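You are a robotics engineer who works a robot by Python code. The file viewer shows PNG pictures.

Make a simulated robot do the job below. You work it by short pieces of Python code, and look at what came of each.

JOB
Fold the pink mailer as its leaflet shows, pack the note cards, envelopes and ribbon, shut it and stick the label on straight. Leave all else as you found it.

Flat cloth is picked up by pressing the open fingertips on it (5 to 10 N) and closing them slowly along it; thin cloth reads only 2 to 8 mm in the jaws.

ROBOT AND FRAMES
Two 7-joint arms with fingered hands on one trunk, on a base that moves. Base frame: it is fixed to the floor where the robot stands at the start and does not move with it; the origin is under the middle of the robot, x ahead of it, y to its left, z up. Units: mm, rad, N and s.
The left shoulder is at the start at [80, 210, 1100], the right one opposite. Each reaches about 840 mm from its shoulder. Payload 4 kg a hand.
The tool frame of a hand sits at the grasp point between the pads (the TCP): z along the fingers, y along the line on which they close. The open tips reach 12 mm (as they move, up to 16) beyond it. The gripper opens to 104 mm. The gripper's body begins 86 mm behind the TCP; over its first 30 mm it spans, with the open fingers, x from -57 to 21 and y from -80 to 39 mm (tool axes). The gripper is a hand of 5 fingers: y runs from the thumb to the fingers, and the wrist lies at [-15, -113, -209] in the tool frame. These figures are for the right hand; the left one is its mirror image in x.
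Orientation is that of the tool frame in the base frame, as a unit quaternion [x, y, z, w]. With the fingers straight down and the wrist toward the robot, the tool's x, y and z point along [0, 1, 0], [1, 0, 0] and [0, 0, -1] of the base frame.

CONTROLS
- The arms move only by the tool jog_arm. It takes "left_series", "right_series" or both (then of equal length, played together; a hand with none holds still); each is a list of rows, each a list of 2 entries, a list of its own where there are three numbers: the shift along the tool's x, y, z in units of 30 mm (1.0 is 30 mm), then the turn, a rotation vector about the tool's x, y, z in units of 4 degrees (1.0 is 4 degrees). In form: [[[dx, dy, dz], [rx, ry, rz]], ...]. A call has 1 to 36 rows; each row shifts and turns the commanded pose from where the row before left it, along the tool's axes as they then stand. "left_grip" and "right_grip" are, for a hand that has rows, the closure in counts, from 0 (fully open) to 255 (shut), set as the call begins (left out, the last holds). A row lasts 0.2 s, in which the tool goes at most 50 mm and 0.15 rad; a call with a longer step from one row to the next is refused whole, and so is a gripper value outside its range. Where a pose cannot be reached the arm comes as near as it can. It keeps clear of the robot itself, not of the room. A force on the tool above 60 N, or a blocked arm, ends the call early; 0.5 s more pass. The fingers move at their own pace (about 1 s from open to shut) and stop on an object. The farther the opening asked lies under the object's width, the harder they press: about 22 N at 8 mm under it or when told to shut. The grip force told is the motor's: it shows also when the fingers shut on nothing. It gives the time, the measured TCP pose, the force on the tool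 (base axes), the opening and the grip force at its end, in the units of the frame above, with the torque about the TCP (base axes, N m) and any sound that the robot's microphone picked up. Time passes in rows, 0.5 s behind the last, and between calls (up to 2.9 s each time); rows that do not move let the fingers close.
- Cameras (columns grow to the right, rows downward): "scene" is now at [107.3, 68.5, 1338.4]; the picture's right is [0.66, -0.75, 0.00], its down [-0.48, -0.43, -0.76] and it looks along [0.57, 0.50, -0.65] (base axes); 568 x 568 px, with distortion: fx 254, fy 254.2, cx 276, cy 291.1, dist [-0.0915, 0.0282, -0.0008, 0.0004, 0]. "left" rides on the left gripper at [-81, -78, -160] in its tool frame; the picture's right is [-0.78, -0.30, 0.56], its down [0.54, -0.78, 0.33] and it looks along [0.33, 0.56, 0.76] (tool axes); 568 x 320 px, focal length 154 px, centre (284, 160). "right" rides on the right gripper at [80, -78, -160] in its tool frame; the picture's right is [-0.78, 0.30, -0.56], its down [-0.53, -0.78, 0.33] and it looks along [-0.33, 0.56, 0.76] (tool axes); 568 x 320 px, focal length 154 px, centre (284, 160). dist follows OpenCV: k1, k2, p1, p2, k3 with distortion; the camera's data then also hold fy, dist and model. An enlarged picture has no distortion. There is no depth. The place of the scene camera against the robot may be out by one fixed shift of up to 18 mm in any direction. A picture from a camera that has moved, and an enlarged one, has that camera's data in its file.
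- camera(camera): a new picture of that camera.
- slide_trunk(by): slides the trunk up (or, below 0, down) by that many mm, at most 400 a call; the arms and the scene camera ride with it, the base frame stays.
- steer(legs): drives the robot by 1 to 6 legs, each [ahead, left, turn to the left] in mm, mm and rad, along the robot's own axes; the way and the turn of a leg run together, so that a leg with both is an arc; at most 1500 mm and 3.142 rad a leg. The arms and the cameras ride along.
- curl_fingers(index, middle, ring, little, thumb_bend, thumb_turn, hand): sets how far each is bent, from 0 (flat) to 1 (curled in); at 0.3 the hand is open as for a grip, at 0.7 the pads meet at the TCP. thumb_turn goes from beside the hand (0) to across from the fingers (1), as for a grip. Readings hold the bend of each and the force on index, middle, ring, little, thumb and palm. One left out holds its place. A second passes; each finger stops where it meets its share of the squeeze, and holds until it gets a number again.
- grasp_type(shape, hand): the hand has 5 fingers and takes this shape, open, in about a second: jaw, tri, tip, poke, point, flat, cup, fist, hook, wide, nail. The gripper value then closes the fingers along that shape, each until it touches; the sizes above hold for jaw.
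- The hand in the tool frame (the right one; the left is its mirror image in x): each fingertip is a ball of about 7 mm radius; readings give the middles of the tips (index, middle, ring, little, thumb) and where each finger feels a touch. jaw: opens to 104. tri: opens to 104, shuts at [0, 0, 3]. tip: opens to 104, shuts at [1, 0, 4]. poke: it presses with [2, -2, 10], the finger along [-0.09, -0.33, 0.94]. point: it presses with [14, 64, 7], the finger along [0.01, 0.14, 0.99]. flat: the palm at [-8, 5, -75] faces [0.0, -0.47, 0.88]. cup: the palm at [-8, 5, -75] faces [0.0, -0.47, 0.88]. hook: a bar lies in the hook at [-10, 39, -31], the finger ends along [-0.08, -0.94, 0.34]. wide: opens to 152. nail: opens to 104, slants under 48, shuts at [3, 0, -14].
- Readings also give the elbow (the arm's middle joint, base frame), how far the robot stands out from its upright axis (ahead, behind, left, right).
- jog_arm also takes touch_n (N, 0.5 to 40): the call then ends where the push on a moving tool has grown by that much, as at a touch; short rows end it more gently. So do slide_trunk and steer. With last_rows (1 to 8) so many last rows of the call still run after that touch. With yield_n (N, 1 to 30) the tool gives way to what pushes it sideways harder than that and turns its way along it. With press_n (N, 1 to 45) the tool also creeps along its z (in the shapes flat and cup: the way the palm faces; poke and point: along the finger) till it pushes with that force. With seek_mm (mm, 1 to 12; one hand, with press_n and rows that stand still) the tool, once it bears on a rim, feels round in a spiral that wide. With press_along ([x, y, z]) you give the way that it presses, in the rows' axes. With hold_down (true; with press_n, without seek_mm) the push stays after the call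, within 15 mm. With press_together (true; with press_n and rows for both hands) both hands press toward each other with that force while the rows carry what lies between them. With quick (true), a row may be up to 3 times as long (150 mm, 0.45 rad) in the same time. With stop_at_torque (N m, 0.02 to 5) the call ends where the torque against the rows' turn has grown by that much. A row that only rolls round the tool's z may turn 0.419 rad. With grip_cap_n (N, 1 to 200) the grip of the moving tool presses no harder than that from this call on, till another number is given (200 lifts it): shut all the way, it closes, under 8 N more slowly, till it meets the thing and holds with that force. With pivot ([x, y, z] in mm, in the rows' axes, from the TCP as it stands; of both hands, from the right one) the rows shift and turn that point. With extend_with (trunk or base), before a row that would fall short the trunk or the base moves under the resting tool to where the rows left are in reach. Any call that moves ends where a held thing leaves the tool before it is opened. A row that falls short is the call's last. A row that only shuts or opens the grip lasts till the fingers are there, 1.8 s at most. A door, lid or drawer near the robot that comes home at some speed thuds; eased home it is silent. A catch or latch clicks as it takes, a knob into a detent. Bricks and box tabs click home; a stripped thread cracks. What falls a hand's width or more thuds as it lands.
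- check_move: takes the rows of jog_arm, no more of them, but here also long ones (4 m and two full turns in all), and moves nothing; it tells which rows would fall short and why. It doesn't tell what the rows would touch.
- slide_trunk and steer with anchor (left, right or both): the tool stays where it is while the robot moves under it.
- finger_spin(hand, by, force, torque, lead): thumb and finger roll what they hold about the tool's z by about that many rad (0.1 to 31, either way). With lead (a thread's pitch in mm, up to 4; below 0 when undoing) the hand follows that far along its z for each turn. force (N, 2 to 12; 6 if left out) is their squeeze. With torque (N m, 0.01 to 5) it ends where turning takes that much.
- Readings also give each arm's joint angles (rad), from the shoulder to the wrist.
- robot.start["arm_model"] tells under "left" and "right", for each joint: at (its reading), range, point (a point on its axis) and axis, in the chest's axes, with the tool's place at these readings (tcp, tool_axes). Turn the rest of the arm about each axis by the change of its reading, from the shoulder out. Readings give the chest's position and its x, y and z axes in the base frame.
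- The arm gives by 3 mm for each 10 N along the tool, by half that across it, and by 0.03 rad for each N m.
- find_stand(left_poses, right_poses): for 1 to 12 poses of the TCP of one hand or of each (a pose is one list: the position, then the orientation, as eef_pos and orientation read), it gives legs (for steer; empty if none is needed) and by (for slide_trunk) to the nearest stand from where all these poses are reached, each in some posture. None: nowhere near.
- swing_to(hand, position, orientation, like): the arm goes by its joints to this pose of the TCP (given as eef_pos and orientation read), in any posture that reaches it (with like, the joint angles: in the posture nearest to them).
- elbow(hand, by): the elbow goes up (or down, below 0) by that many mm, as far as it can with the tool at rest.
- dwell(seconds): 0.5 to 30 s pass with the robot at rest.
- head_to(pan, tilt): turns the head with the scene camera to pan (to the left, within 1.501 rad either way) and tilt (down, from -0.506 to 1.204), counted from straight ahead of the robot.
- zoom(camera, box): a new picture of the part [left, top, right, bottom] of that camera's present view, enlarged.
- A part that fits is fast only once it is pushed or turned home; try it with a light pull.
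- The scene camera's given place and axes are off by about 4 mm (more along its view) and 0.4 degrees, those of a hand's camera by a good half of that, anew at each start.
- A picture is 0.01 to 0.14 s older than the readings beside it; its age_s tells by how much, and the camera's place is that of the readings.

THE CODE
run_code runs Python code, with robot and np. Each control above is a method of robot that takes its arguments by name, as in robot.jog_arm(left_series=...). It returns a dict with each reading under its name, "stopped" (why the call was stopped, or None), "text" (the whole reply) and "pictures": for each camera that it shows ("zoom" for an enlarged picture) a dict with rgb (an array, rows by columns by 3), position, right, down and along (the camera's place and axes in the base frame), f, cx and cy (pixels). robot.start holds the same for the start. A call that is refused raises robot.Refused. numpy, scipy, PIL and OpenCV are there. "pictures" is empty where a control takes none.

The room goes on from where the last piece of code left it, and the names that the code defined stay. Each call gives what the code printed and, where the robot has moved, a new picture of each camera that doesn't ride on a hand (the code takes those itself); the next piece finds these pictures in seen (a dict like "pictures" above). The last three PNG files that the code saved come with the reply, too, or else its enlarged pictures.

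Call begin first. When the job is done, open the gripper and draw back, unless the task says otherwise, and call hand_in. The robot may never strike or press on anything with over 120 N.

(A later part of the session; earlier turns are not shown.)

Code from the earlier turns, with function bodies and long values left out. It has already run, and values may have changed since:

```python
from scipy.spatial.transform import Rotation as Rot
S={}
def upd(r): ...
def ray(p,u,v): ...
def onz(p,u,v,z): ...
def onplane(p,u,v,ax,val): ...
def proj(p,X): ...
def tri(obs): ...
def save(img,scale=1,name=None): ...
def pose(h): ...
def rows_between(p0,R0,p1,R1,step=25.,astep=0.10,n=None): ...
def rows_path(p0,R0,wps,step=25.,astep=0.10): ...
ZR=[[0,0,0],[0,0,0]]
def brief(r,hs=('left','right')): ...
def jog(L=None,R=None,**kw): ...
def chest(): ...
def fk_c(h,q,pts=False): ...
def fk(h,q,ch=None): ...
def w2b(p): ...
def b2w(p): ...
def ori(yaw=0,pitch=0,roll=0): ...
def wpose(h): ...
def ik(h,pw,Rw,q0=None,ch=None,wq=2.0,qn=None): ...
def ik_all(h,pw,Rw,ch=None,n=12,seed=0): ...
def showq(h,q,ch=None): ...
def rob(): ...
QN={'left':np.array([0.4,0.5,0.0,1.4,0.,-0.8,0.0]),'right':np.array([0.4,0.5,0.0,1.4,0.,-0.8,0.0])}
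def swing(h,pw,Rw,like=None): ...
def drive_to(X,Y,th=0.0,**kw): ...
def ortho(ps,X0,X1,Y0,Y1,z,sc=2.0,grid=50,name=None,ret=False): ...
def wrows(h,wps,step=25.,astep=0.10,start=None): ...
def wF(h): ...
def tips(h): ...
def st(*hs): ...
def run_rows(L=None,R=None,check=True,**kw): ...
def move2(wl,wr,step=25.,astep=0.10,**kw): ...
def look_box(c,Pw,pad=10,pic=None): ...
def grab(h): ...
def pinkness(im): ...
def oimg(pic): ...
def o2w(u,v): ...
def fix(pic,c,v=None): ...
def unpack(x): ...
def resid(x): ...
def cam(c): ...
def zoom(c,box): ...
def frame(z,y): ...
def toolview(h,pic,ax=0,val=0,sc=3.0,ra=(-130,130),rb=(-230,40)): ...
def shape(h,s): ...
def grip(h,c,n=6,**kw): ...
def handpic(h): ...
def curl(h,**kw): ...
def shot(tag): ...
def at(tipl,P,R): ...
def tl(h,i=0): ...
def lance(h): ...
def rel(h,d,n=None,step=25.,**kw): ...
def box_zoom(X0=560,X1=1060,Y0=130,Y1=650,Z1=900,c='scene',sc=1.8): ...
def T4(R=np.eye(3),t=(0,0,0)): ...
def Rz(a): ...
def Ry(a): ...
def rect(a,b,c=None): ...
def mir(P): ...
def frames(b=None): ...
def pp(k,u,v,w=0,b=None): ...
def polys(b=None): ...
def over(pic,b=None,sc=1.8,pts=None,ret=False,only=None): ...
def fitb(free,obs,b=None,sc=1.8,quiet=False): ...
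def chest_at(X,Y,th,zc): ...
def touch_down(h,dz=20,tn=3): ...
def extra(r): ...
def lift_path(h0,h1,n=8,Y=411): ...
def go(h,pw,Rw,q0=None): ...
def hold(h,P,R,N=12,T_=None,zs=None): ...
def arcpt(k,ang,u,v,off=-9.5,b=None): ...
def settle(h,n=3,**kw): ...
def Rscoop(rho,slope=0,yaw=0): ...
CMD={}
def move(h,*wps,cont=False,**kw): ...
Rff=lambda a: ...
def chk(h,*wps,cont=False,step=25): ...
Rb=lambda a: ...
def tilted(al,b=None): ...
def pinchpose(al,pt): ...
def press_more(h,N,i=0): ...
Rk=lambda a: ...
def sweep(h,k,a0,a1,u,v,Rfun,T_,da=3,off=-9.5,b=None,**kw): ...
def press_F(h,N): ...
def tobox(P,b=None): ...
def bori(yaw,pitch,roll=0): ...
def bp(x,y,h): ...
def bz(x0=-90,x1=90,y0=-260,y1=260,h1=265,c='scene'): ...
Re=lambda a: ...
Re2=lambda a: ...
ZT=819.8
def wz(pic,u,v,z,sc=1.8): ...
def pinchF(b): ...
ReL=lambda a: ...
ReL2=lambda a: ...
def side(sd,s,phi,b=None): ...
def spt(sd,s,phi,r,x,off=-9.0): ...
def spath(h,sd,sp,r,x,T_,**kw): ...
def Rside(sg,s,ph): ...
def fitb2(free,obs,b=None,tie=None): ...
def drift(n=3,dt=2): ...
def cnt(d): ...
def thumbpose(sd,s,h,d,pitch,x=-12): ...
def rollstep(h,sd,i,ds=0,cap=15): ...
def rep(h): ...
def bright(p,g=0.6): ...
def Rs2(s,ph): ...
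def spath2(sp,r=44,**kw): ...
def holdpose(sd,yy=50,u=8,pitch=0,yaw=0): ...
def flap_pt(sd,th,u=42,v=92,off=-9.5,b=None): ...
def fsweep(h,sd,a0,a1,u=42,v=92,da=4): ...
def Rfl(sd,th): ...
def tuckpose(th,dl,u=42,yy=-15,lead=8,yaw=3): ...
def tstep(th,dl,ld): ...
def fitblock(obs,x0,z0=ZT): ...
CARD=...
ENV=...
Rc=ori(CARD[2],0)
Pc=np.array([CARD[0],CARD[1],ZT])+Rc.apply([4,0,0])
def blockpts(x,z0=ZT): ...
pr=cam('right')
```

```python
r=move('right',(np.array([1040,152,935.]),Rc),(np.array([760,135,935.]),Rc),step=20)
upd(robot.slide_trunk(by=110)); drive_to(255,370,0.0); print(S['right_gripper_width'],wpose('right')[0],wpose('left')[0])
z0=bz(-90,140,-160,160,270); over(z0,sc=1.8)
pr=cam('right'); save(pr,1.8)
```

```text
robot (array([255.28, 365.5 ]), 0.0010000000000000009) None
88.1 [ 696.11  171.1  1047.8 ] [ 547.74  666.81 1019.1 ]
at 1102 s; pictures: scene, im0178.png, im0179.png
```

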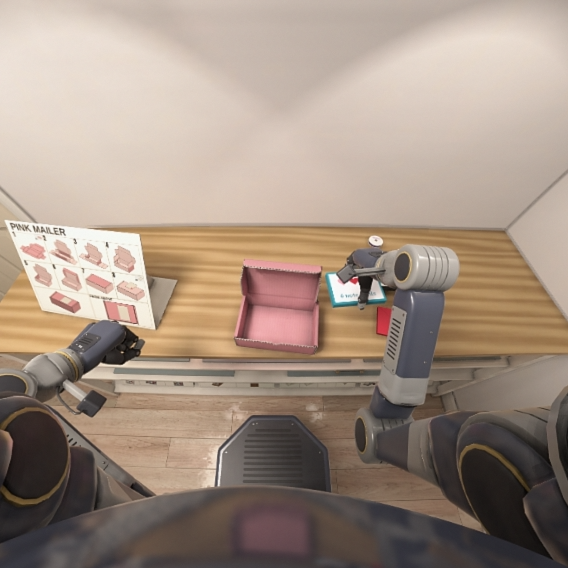

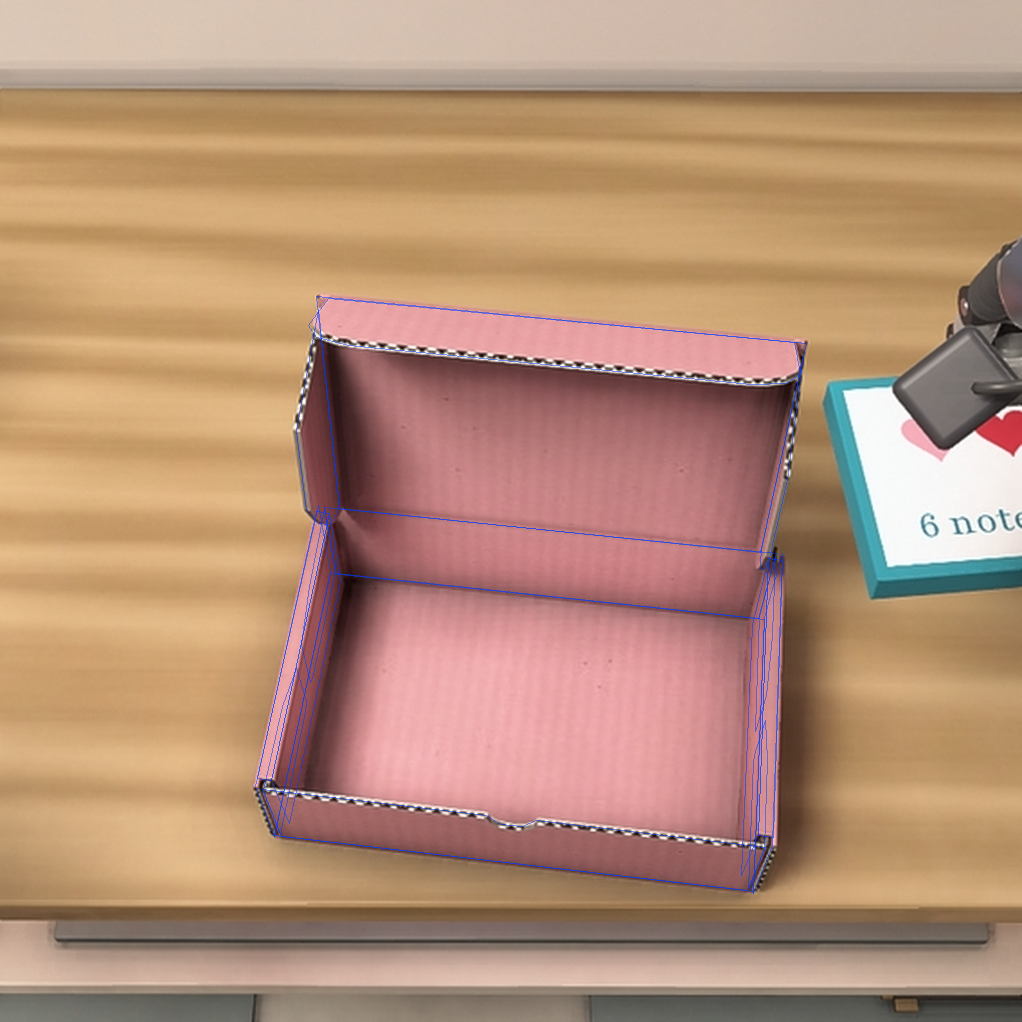

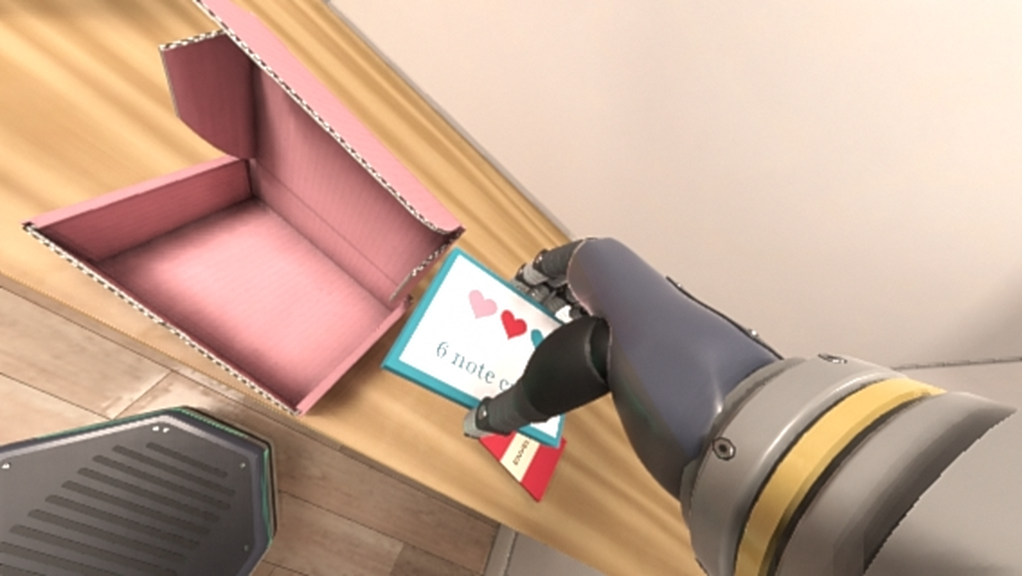

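```python
Rb=bori(0,0)
p,R=wpose('right')
r=move('right',(np.array([615,155,1030.]),Rb),(bp(-55,-190,100),Rb),step=20,astep=0.06)
r=move('right',(bp(-50,3,100),Rb),(bp(-6,3,92),Rb),step=15,cont=True); st('right')
pr=cam('right'); over(pr,sc=1.8,only=['base','front','back','iL','iR'])
```

```text
right: p=[682.1 352.9 914.9] z=[ 0.  0. -1.] y=[ 0.99 -0.12  0.  ] F=[-0.2  0.1 -0.7] w=87.3 q=[-0.3   0.12 -0.43  1.7  -0.43 -1.38  0.84] ff=[3.8, 2.0, 1.5, 0.1, 7.2, 0.1]
at 1109 s; pictures: scene, im0180.png
```

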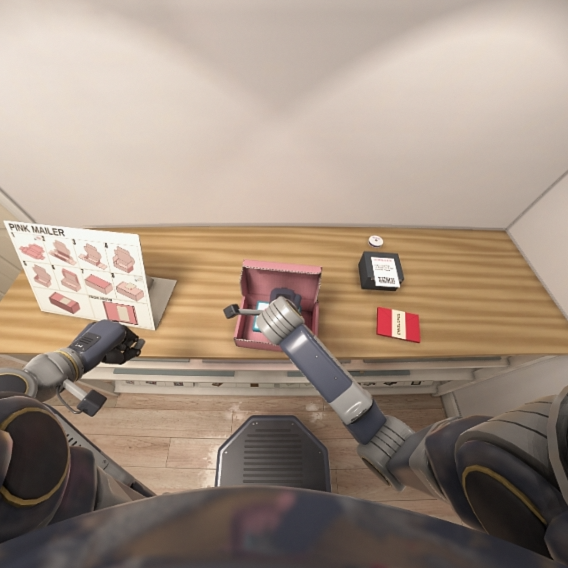

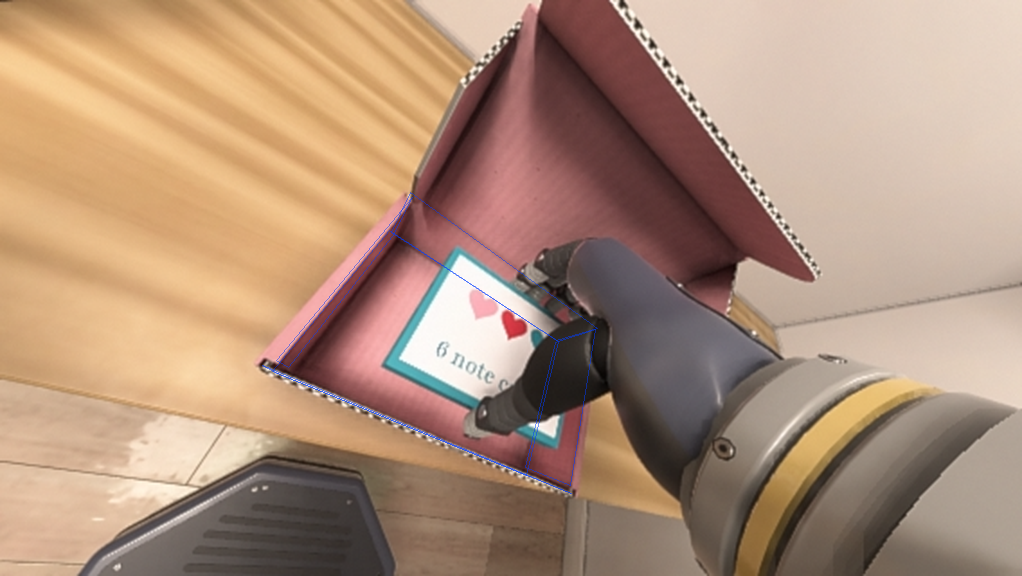

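```python
r=move('right',(bp(-3,3,80),Rb),(bp(-3,3,26),Rb),step=8,cont=True); print(wF('right'),S['right_finger forces'])
r=touch_down('right',16,1.5); print(tobox(wpose('right')[0]),wF('right'))
r=grip('right',cnt(110),n=5); print(S['right_gripper_width'],S['right_finger forces'],wF('right'),[tobox(t).round() for t in tips('right')])
pr=cam('right'); over(pr,sc=1.8,only=['base','front','back','iL','iR'])
```

```text
[-0.01 -0.41 -0.3 ] [4.0, 2.4, 0.9, 0.0, 7.3, 0.1]
  >> stopped in row 12 (right hand): the force on the tool changed by as much as was asked; the commanded pose now lies on the row's line, as far along as the tool got
[-2.1   2.48 15.1 ] [-0.22  1.1  -0.9 ]
94.6 [0.1, 0.1, 0.0, 0.0, 0.3, 0.2] [-0.67 -0.54  0.2 ] [array([52.,  9., 11.]), array([52., -9., 11.]), array([ 52., -26.,  15.]), array([ 53., -40.,  33.]), array([-57.,   3.,  12.])]
at 1116 s; pictures: scene, im0181.png
```

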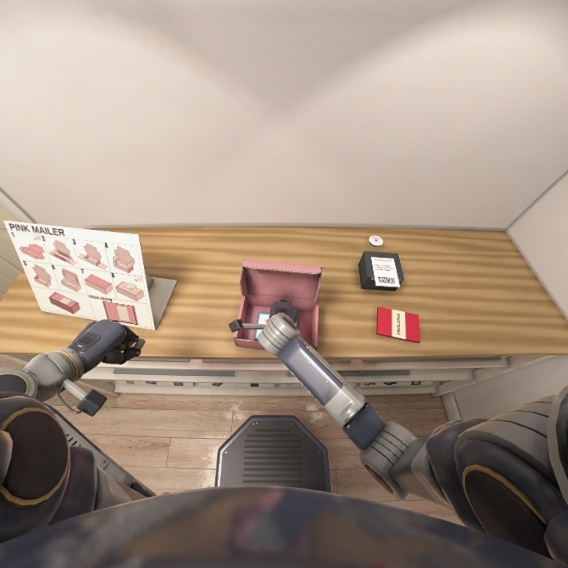

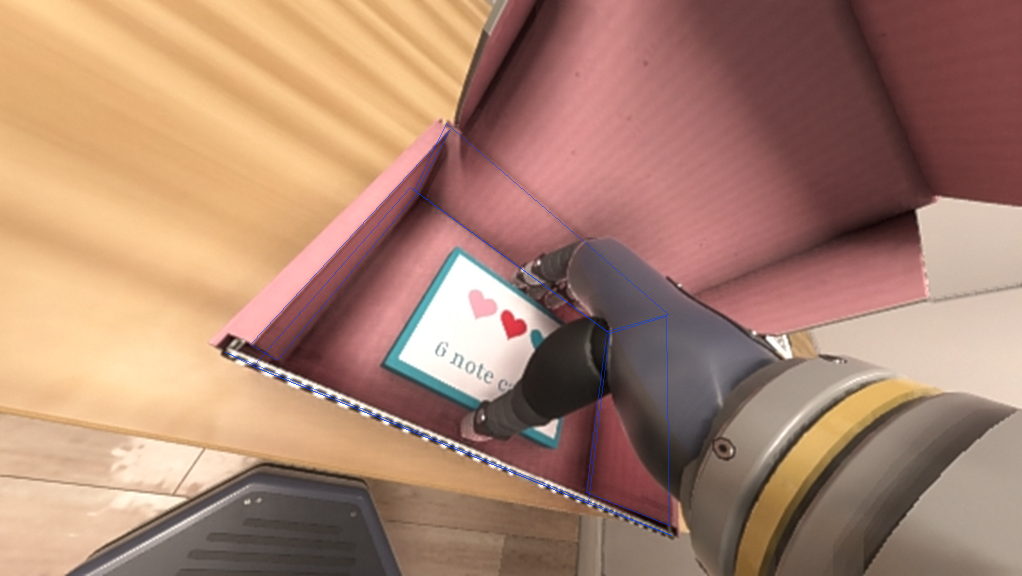

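```python
r=move('right',(bp(-3,3,30),Rb),step=4); r=move('right',(bp(-3,3,92),Rb),(bp(-55,3,100),Rb),(bp(-55,-200,100),Rb),step=15,cont=True)
Re=ori(ENV[2],0); Pe=np.array([ENV[0],ENV[1],ZT])+Re.apply([4,0,0])
r=move('right',(Pe+[-20,30,100],Re),(Pe+[0,0,36],Re),step=20,cont=True,right_grip=0); st('right')
pr=look_box('right',blockpts(ENV)+list(tips('right')),8); over(pr,sc=1.8,pts=blockpts(ENV)+list(tips('right')),only=['none'])
z0=bz(-90,140,-160,160,270); over(z0,sc=1.8)
```

```text
right: p=[694.4 -25.7 853.8] z=[-0.  0. -1.] y=[ 0.97 -0.24 -0.  ] F=[ 0.5  0.3 -0.9] w=98.1 q=[ 0.13  0.08  0.51  1.54  0.24 -1.03 -0.48] ff=[0.0, 0.0, 0.0, 0.0, 0.0, 0.0]
at 1126 s; pictures: scene, im0182.png, im0183.png
```

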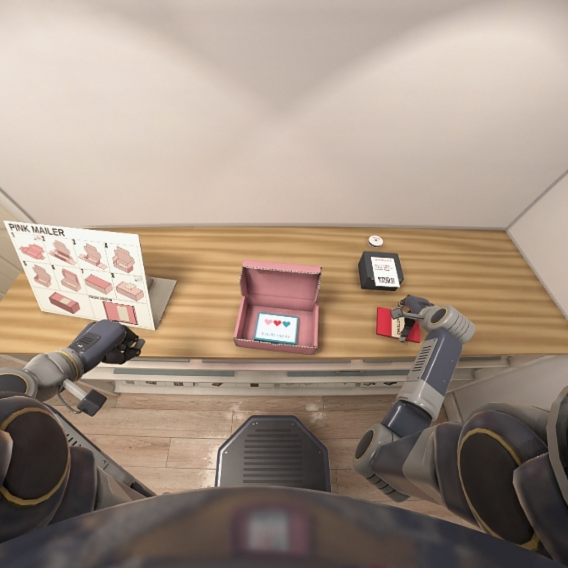

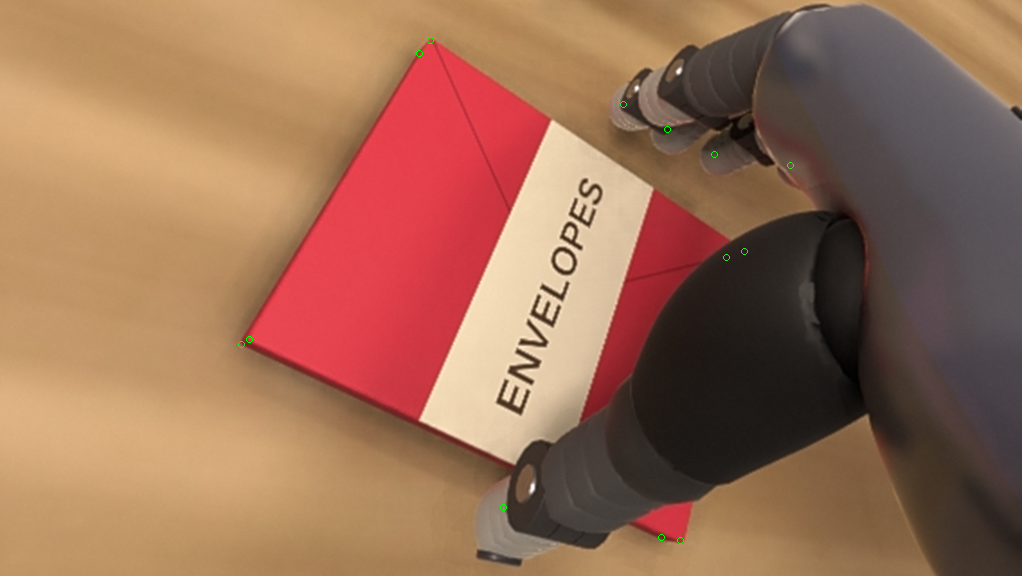

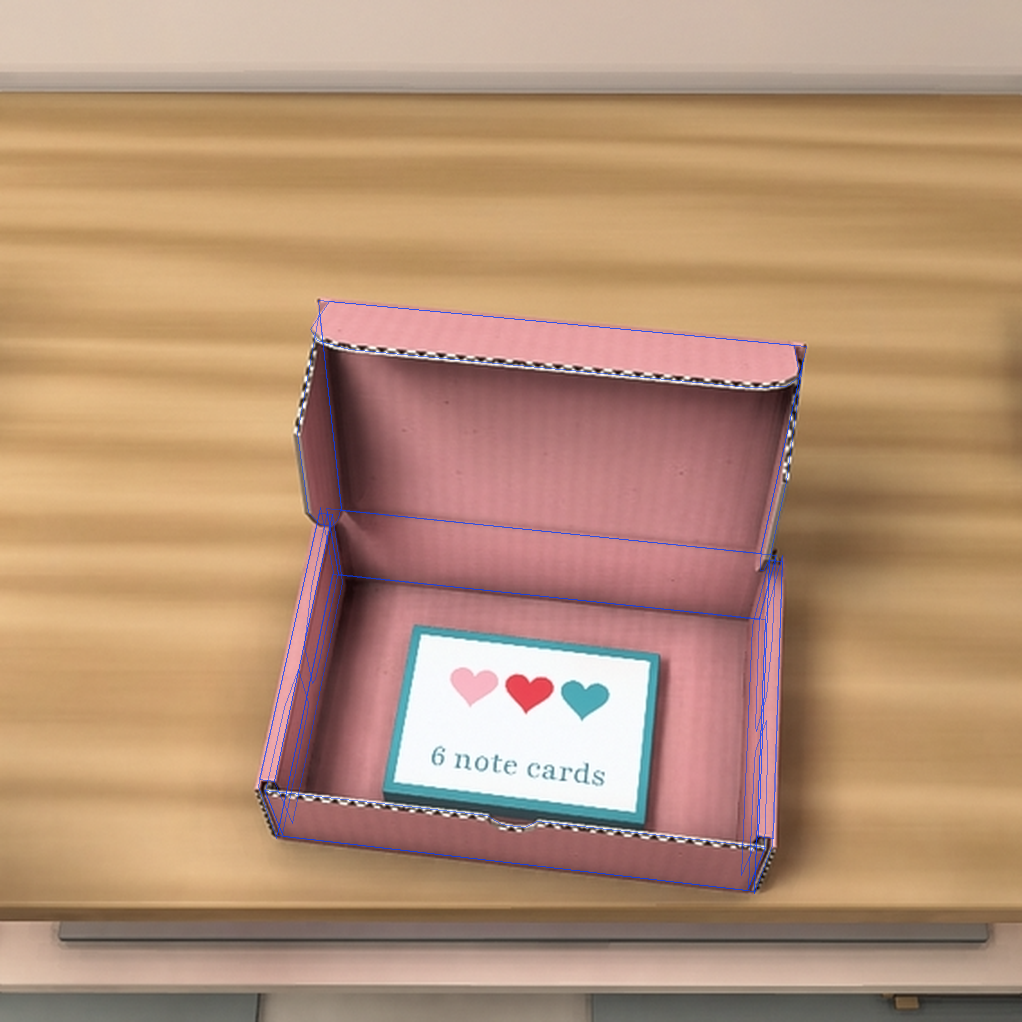

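```python
def envloc(P): return Rot.from_euler('z',-ENV[2],degrees=True).apply(np.array(P)-[ENV[0],ENV[1],ZT])
r=move('right',(Pe+[0,0,26],Re),step=5,cont=True); r=run_rows(R=[ZR]*3,check=False)
for k in range(2):
    t=[envloc(x) for x in tips('right')]; mid=(t[4][0]+min(t[0][0],t[1][0]))/2; print(np.round(t,1),mid)
    if abs(mid)<0.7: break
    p,R=CMD['right']; r=move('right',(p-mid*Re.apply([0,1,0]),R),step=1,cont=True); r=run_rows(R=[ZR]*2,check=False)
r=touch_down('right',18,3); print(np.round([envloc(x) for x in tips('right')],1),S['right_finger forces'],wF('right'))
pr=look_box('right',blockpts(ENV)+list(tips('right')),8); over(pr,sc=1.8,pts=blockpts(ENV)+list(tips('right')),only=['none'])
```

```text
[[ 54.8  11.2  21.4]
 [ 57.7  -7.   20.3]
 [ 57.1 -23.7  24.7]
 [ 55.3 -38.9  43.8]
 [-60.    4.8  23. ]] -2.59756924982187
[[ 56.9   9.6  21.2]
 [ 59.9  -8.6  20.1]
 [ 59.3 -25.3  24.5]
 [ 57.5 -40.5  43.6]
 [-57.8   3.1  22.8]] -0.4413828721802062
  >> stopped in row 17 (right hand): the force on the tool changed by as much as was asked; the commanded pose now lies on the row's line, as far along as the tool got
[[ 57.4   8.9   7.9]
 [ 60.4  -9.3   6.9]
 [ 59.8 -26.   11.3]
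 [ 57.8 -41.1  30.4]
 [-57.3   2.5   8.7]] [0.0, 1.2, 0.1, 0.0, 0.0, 0.0] [-1.12  0.83  0.7 ]
at 1135 s; pictures: scene, im0184.png
```

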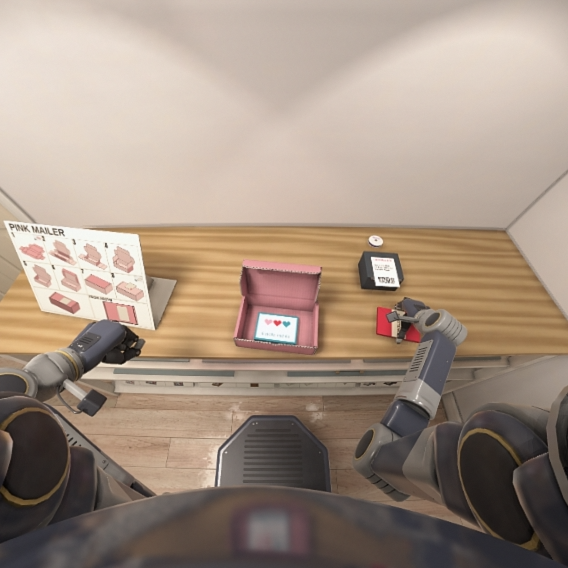

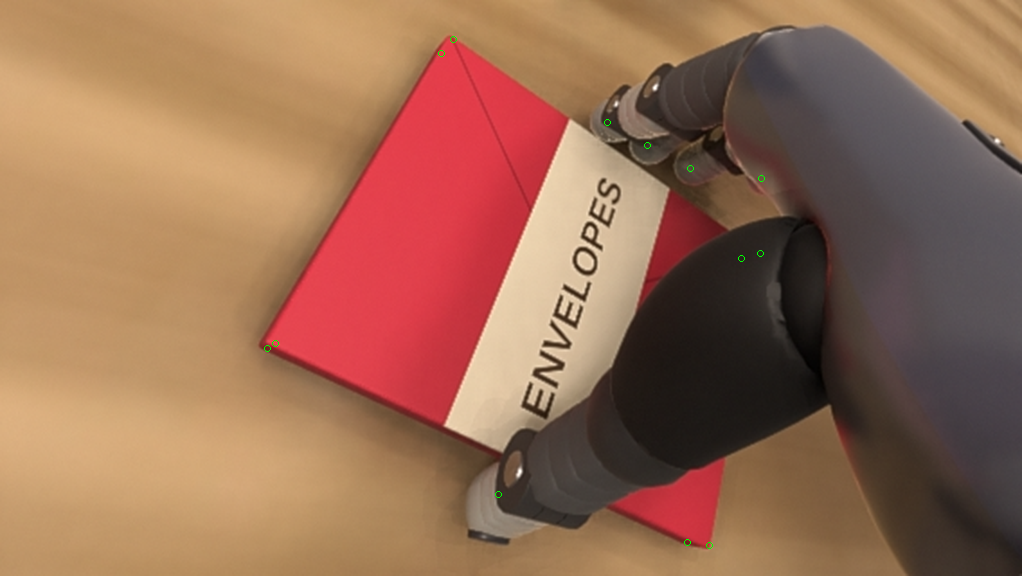

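```python
p,R=wpose('right')
r=move('right',(p+[0,0,-0.7],ori(ENV[2],0.8,-1.0)),step=1)
r=grip('right',255,n=7,grip_cap_n=10); print(S['right_gripper_width'],S['right_finger forces'],wF('right')); print(np.round([envloc(x) for x in tips('right')],1))
r=rel('right',[0,0,20],n=8); print(S['right_gripper_width'],S['right_finger forces'],wF('right')); r=run_rows(R=[ZR]*5,check=False);print(S['right_gripper_width'],S['right_finger forces'],wF('right'))
E2=np.array(blockpts(ENV))+[0,0,20]
pr=look_box('right',list(E2)+list(tips('right')),8); over(pr,sc=1.8,pts=list(E2)+list(tips('right')),only=['none'])
ze=look_box('scene',list(E2),12); over(ze,sc=1.8,pts=list(E2),only=['none'])
```

```text
95.1 [4.8, 3.9, 1.3, 0.0, 9.6, 0.0] [0.11 0.39 2.9 ]
[[ 54.5   9.9   6.9]
 [ 53.8  -7.4   8.1]
 [ 53.1 -24.1  12.9]
 [ 50.4 -39.1  27.3]
 [-53.4   4.3   8.6]]
93.4 [4.2, 3.9, 1.7, 0.1, 9.9, 0.0] [-0.23 -0.46 -1.  ]
93.4 [4.4, 3.8, 1.6, 0.0, 9.6, 0.0] [ 0.32  0.02 -0.1 ]
at 1143 s; pictures: scene, im0185.png, im0186.png
```

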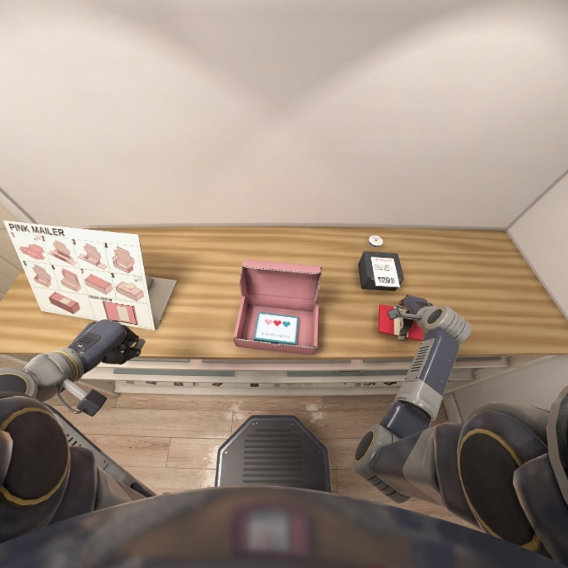

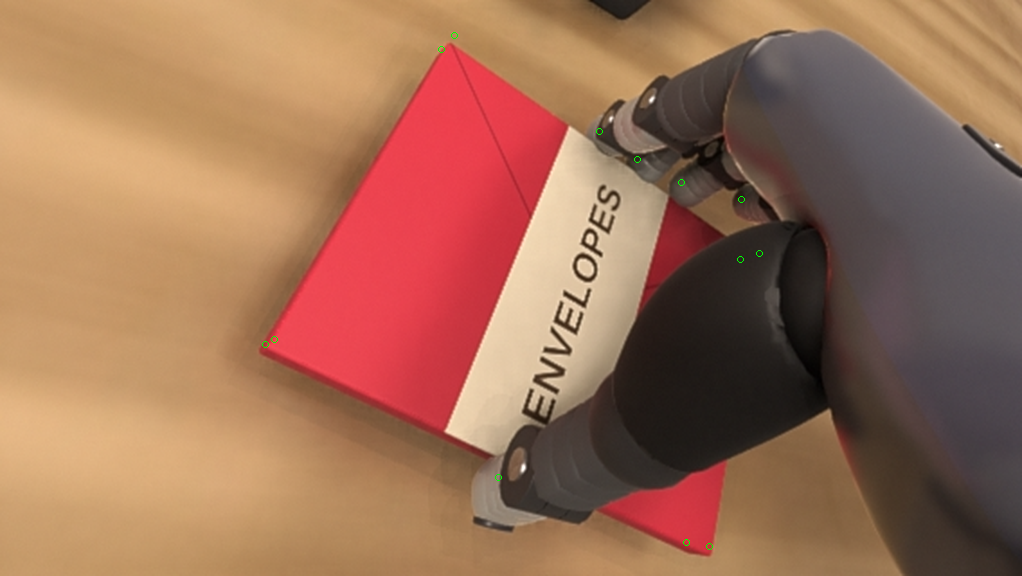

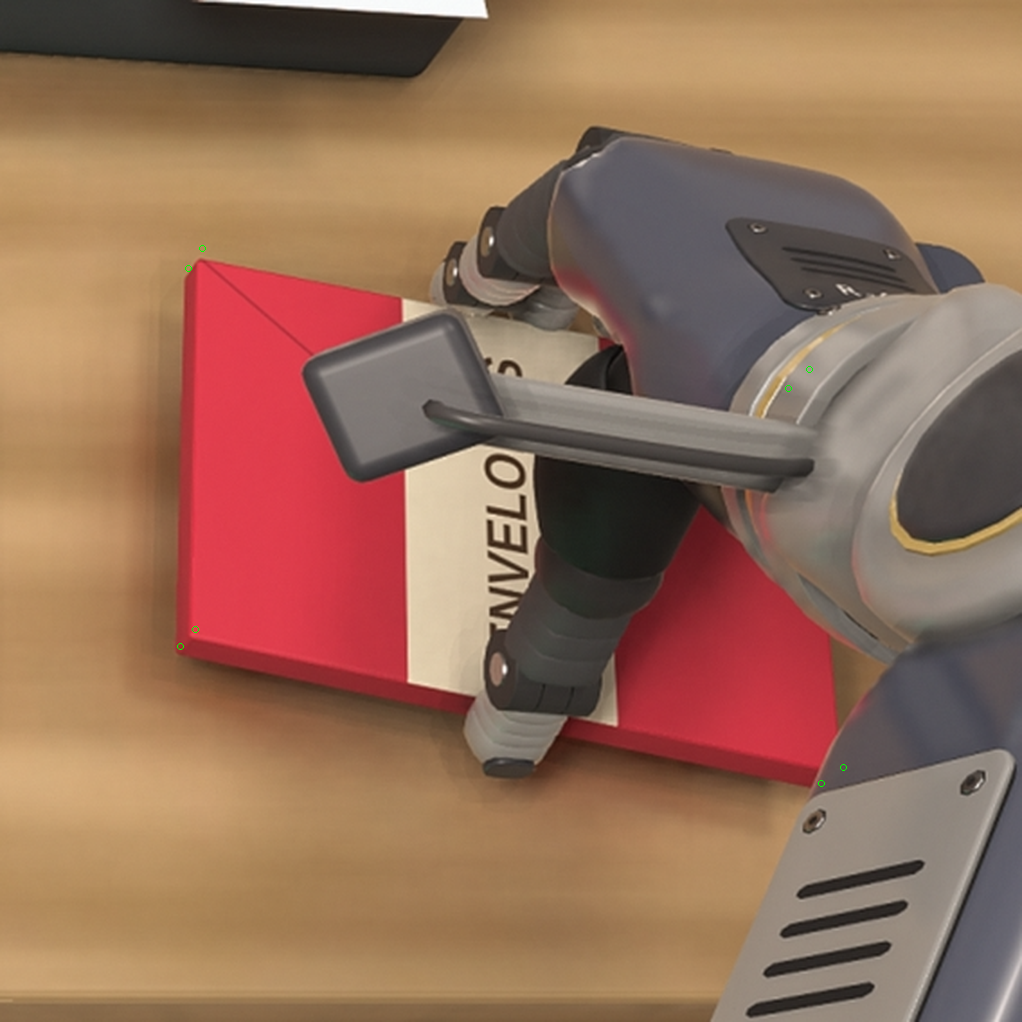

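```python
Rb=bori(0,0.8,-1.0)
r=move('right',(bp(-42,-215,32),Rb),step=12); print(S['right_gripper_width'])
if not r['stopped']: r=move('right',(bp(-42,-215,90),Rb),(bp(-42,3,90),Rb),(bp(-3.5,3,88),Rb),step=12,cont=True); print(S['right_gripper_width'],S['right_finger forces'])
r=run_rows(R=[ZR]*2,check=False)
print([tobox(t).round(1) for t in tips('right')])
pr=cam('right'); over(pr,sc=1.8,only=['base','front','back','iL','iR'])
```

```text
94.9
95.4 [3.7, 4.1, 1.2, 0.0, 8.1, 0.0]
[array([50.3,  9.1, 83.4]), array([49.3, -7.6, 85.4]), array([ 46.7, -24.7,  88.5]), array([ 46.1, -39.4, 103.8]), array([-57.6,   3.5,  85.1])]
at 1153 s; pictures: scene, im0187.png
```

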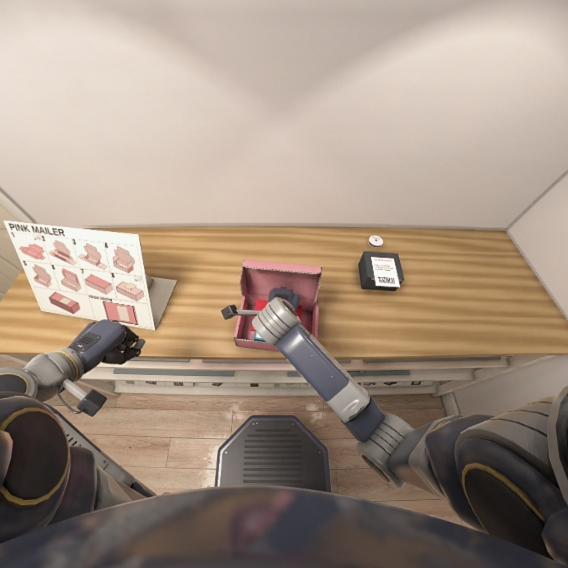

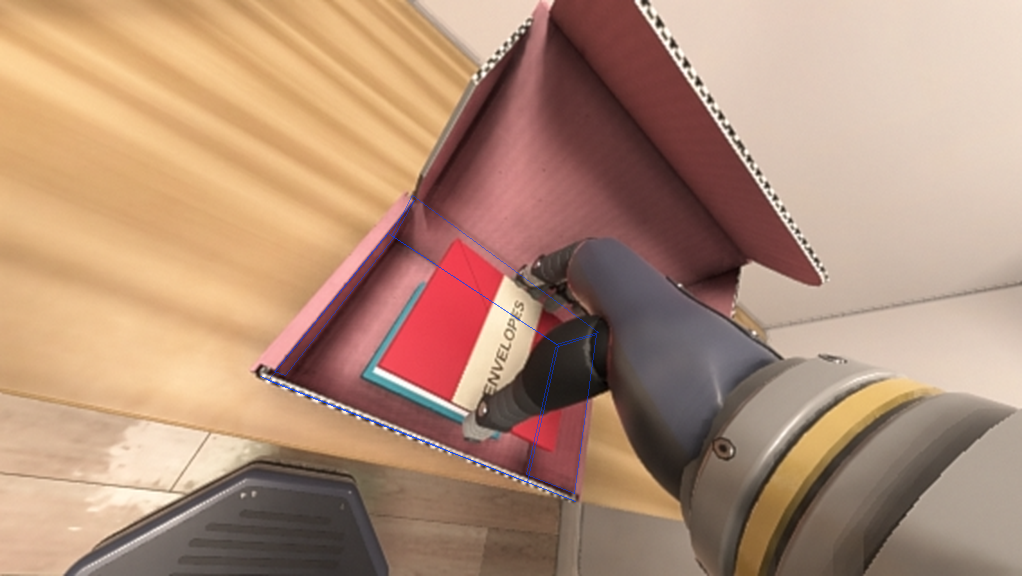

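```python
r=move('right',(bp(-3,3,36),Rb),step=6,cont=True); print(wF('right'),S['right_finger forces'])
r=touch_down('right',16,2); print(tobox(wpose('right')[0]),wF('right'))
r=grip('right',cnt(114),n=5); print(S['right_gripper_width'],S['right_finger forces'],wF('right'),[tobox(t).round() for t in tips('right')])
p,R=wpose('right')
r=move('right',(p+[0,0,14],R),step=3); print(S['right_finger forces'],wF('right'))
r=move('right',(p+[0,0,24],R),step=3,cont=True,right_grip=cnt(100))
r=move('right',(bp(-3,3,92),Rb),(bp(-55,3,100),Rb),(bp(-55,-200,110),Rb),step=15,cont=True)
z0=bz(-90,140,-160,160,270); over(z0,sc=1.8)
```

```text
[-0.31  1.12 -0.7 ] [5.6, 2.9, 0.4, 0.0, 9.4, 0.0]
  >> stopped in row 8 (right hand): the force on the tool changed by as much as was asked; the commanded pose now lies on the row's line, as far along as the tool got
[-2.82  4.5  30.6 ] [-0.11  0.34  0.6 ]
94.5 [0.1, 0.0, 0.0, 0.1, 0.1, 0.0] [-0.23 -0.46 -0.4 ] [array([51., 10., 26.]), array([52., -6., 27.]), array([ 47., -23.,  31.]), array([ 50., -38.,  47.]), array([-61.,   6.,  27.])]
[0.0, 0.0, 0.0, 0.1, 0.1, 0.0] [-0.69 -0.64 -0.5 ]
at 1166 s; pictures: scene, im0188.png
```

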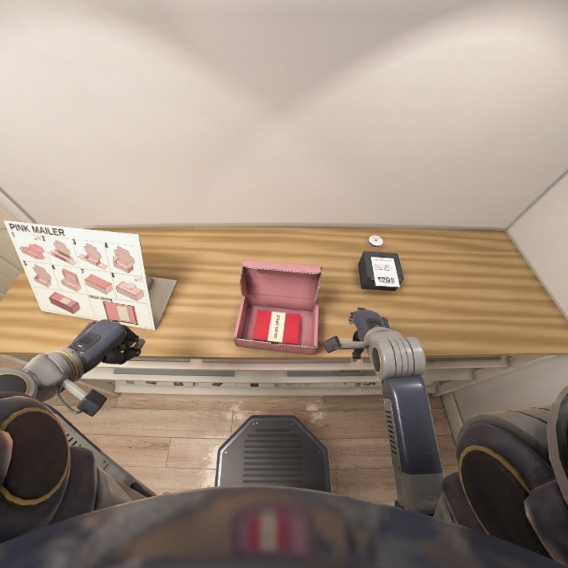

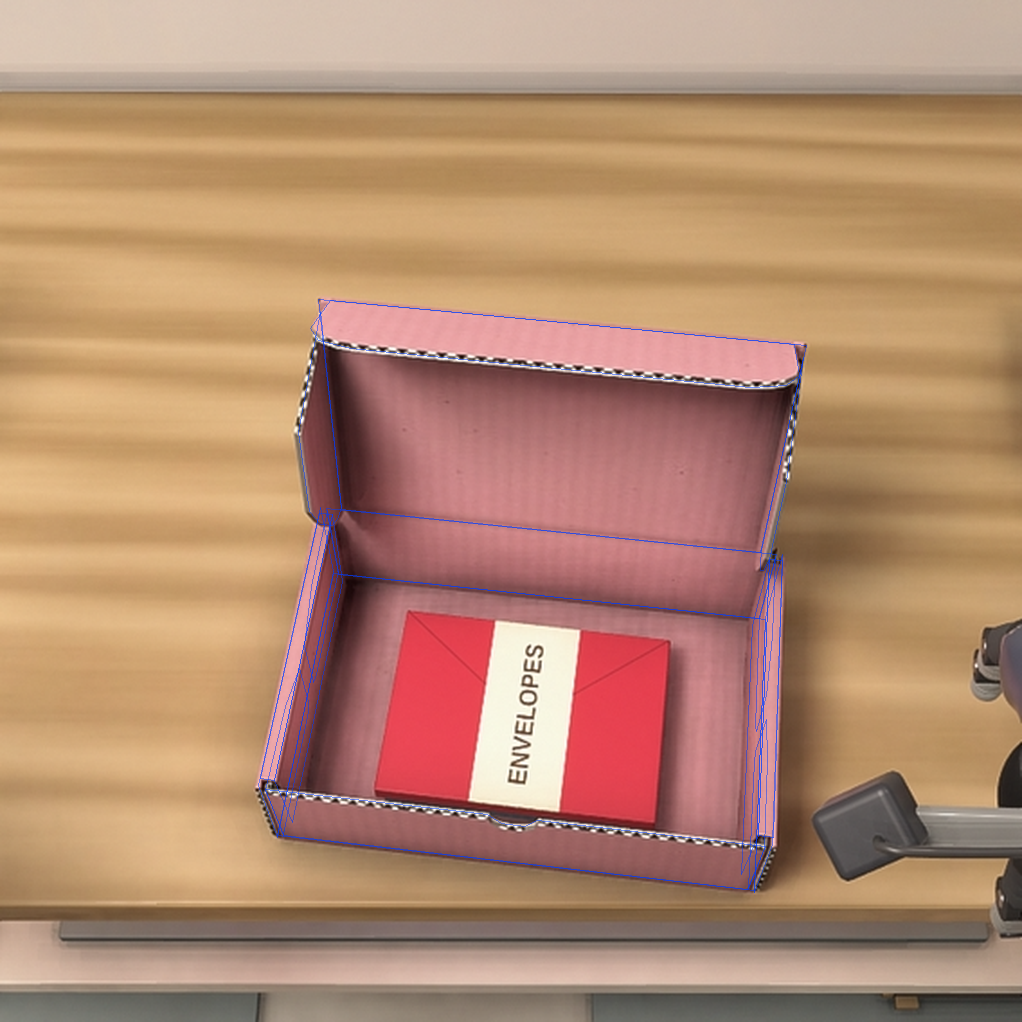

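```python
r=rel('left',[-20,20,50])
r=move('right',(np.array([720,90,1080.]),ori(0,0)),step=25)
shape('right','tri'); grip('right',cnt(90),n=4)
drive_to(315,235,0.0); upd(robot.slide_trunk(by=1222-chest()[0][2])); st()
RB=np.array([1047,-31.5,ZT]); Rr=ori(0,0); Pr=RB+Rr.apply([1.5,0,0])
r=move('right',(Pr+[-150,0,150],Rr),(Pr+[0,0,130],Rr),(Pr+[0,0,50],Rr),step=20); st('right')
circ=[RB+[27*np.cos(a),27*np.sin(a),14.5] for a in np.linspace(0,6.28,12,endpoint=False)]
pr=look_box('right',circ+list(tips('right')),8); over(pr,sc=1.8,pts=circ+list(tips('right')),only=['none'])
print(np.array(tips('right')).round(1))
```

```text
robot (array([315.33, 241.67]), -0.0040000000000000036) None
 left: p=[587.9 556.1 960.1] z=[ 0.17 -0.05 -0.98] y=[ 0.95 -0.26  0.17] F=[ 0.2 -0.1 -0.7] w=0.2 q=[ 0.52 -0.06  0.72  2.39  0.98 -2.01 -0.91] ff=[0.0, 0.0, 0.0, 0.0, 0.0, 0.0]
 right: p=[780.  -41.1 970.4] z=[ 0.  0. -1.] y=[1. 0. 0.] F=[0.1 0.4 0.1] w=75.9 q=[ 0.09  0.43  0.26  2.02  0.12 -1.82 -0.29] ff=[0.0, 0.0, 0.1, 0.0, 0.1, 0.0]
 right: p=[1047.9  -31.   870.6] z=[ 0.  0. -1.] y=[1. 0. 0.] F=[-0.1 -0.2  0.1] w=75.9 q=[ 0.09  1.01  0.16  0.62  0.   -0.98 -0.22] ff=[0.0, 0.0, 0.0, 0.0, 0.0, 0.0]
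[[1093.8  -23.2  866.9]
 [1091.8  -40.1  866.4]
 [1039.8  -56.3  927.2]
 [1038.7  -67.4  932.3]
 [1002.5  -30.8  867.6]]
at 1180 s; pictures: scene, im0189.png
```

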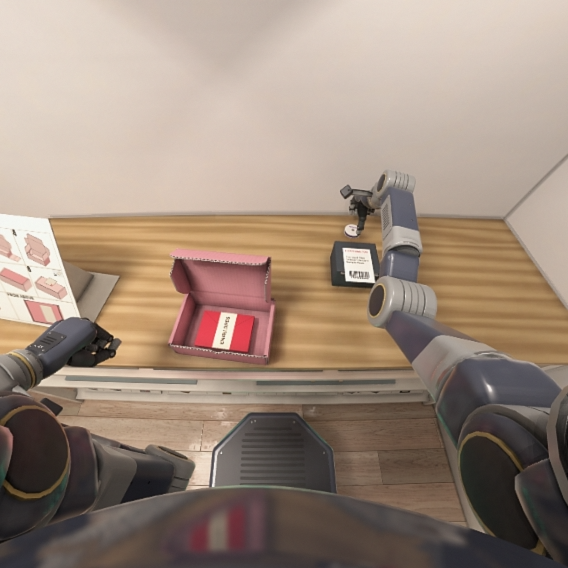

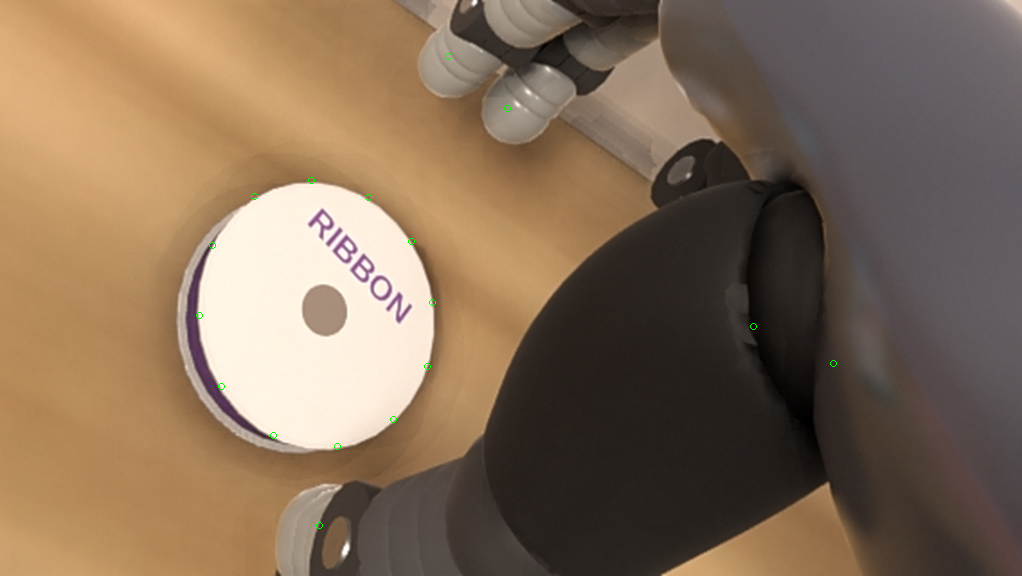

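```python
r=move('right',(Pr+[0,0,24],Rr),step=8,cont=True)
r=touch_down('right',16,2.5); print(wpose('right')[0],np.array(tips('right'))[:,2].round(1),S['right_finger forces'])
r=rel('right',[0,0,2],n=2)
r=grip('right',255,n=8,grip_cap_n=8); print(S['right_gripper_width'],S['right_finger forces'],wF('right'),np.array(tips('right')).round(1))
zg=wpose('right')[0][2]-ZT; print('TCP above table',zg)
r=rel('right',[0,0,25],n=6); print(S['right_gripper_width'],S['right_finger forces'],wF('right'))
pr=cam('right'); save(pr,1.8)
```

```text
>> stopped in row 16 (right hand): the force on the tool changed by as much as was asked; the commanded pose now lies on the row's line, as far along as the tool got
[1048.08  -29.78  831.7 ] [828.1 828.  888.3 893.5 828.7] [0.0, 1.1, 0.0, 0.0, 0.0, 0.0]
46.0 [4.0, 3.7, 0.1, 0.0, 7.8, 0.0] [-0.32 -0.02 -0.1 ] [[1074.1  -21.5  831.1]
 [1075.3  -39.6  830.2]
 [1041.2  -56.   899.7]
 [1041.5  -68.8  905.2]
 [1013.1  -30.9  831.4]]
TCP above table 14.800000000000068
46.0 [4.1, 3.8, 0.1, 0.0, 7.8, 0.0] [ 0.15  0.17 -0.5 ]
at 1191 s; pictures: scene, im0190.png
```

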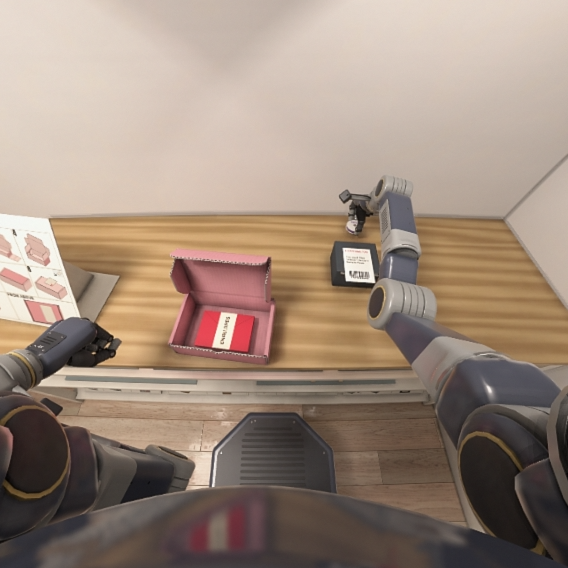

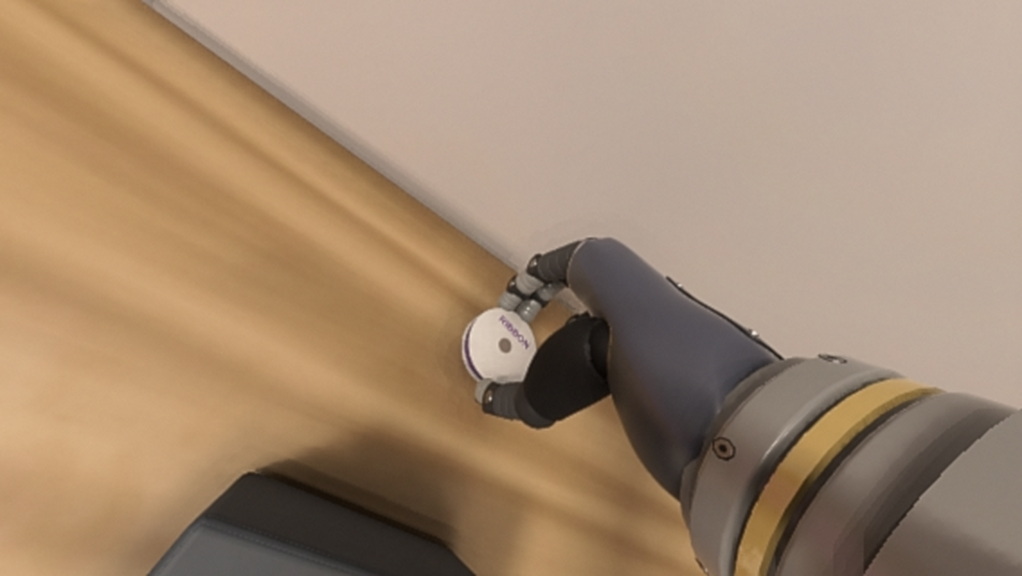

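```python
r=move('right',(np.array([1040,-30,965.]),Rr),(np.array([730,-10,965.]),Rr),step=20); print(S['right_gripper_width'])
upd(robot.slide_trunk(by=110)); drive_to(255,365,0.0); print(S['right_gripper_width'],wpose('right')[0],wpose('left')[0])
Rb=bori(0,0)
r=move('right',(bp(-50,-205,110),Rb),(bp(-45,0,105),Rb),(bp(-4,0,95),Rb),(bp(-2,0,50),Rb),step=18); print(S['right_gripper_width'],wF('right'))
r=touch_down('right',20,2); print(tobox(wpose('right')[0]),wF('right'))
r=grip('right',cnt(82),n=6); print(S['right_gripper_width'],S['right_finger forces'])
p,R=wpose('right')
r=move('right',(p+[0,0,20],R),step=5)
r=move('right',(bp(-3,3,95),Rb),(bp(-55,3,105),Rb),(bp(-65,-230,130),Rb),step=18,cont=True)
z0=bz(-90,140,-160,160,270); over(z0,sc=1.8)
```

```text
45.8
robot (array([257.42, 361.59]), -0.0010000000000000009) None
45.5 [ 668.77  116.27 1075.1 ] [ 527.1   680.44 1071.3 ]
45.5 [0.03 0.1  0.2 ]
  >> stopped in row 13 (right hand): the force on the tool changed by as much as was asked; the commanded pose now lies on the row's line, as far along as the tool got
[-1.35 -1.37 39.  ] [-0.37 -1.35  1.2 ]
67.9 [0.0, 0.0, 0.0, 0.0, 0.0, 0.0]
at 1217 s; pictures: scene, im0191.png
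```

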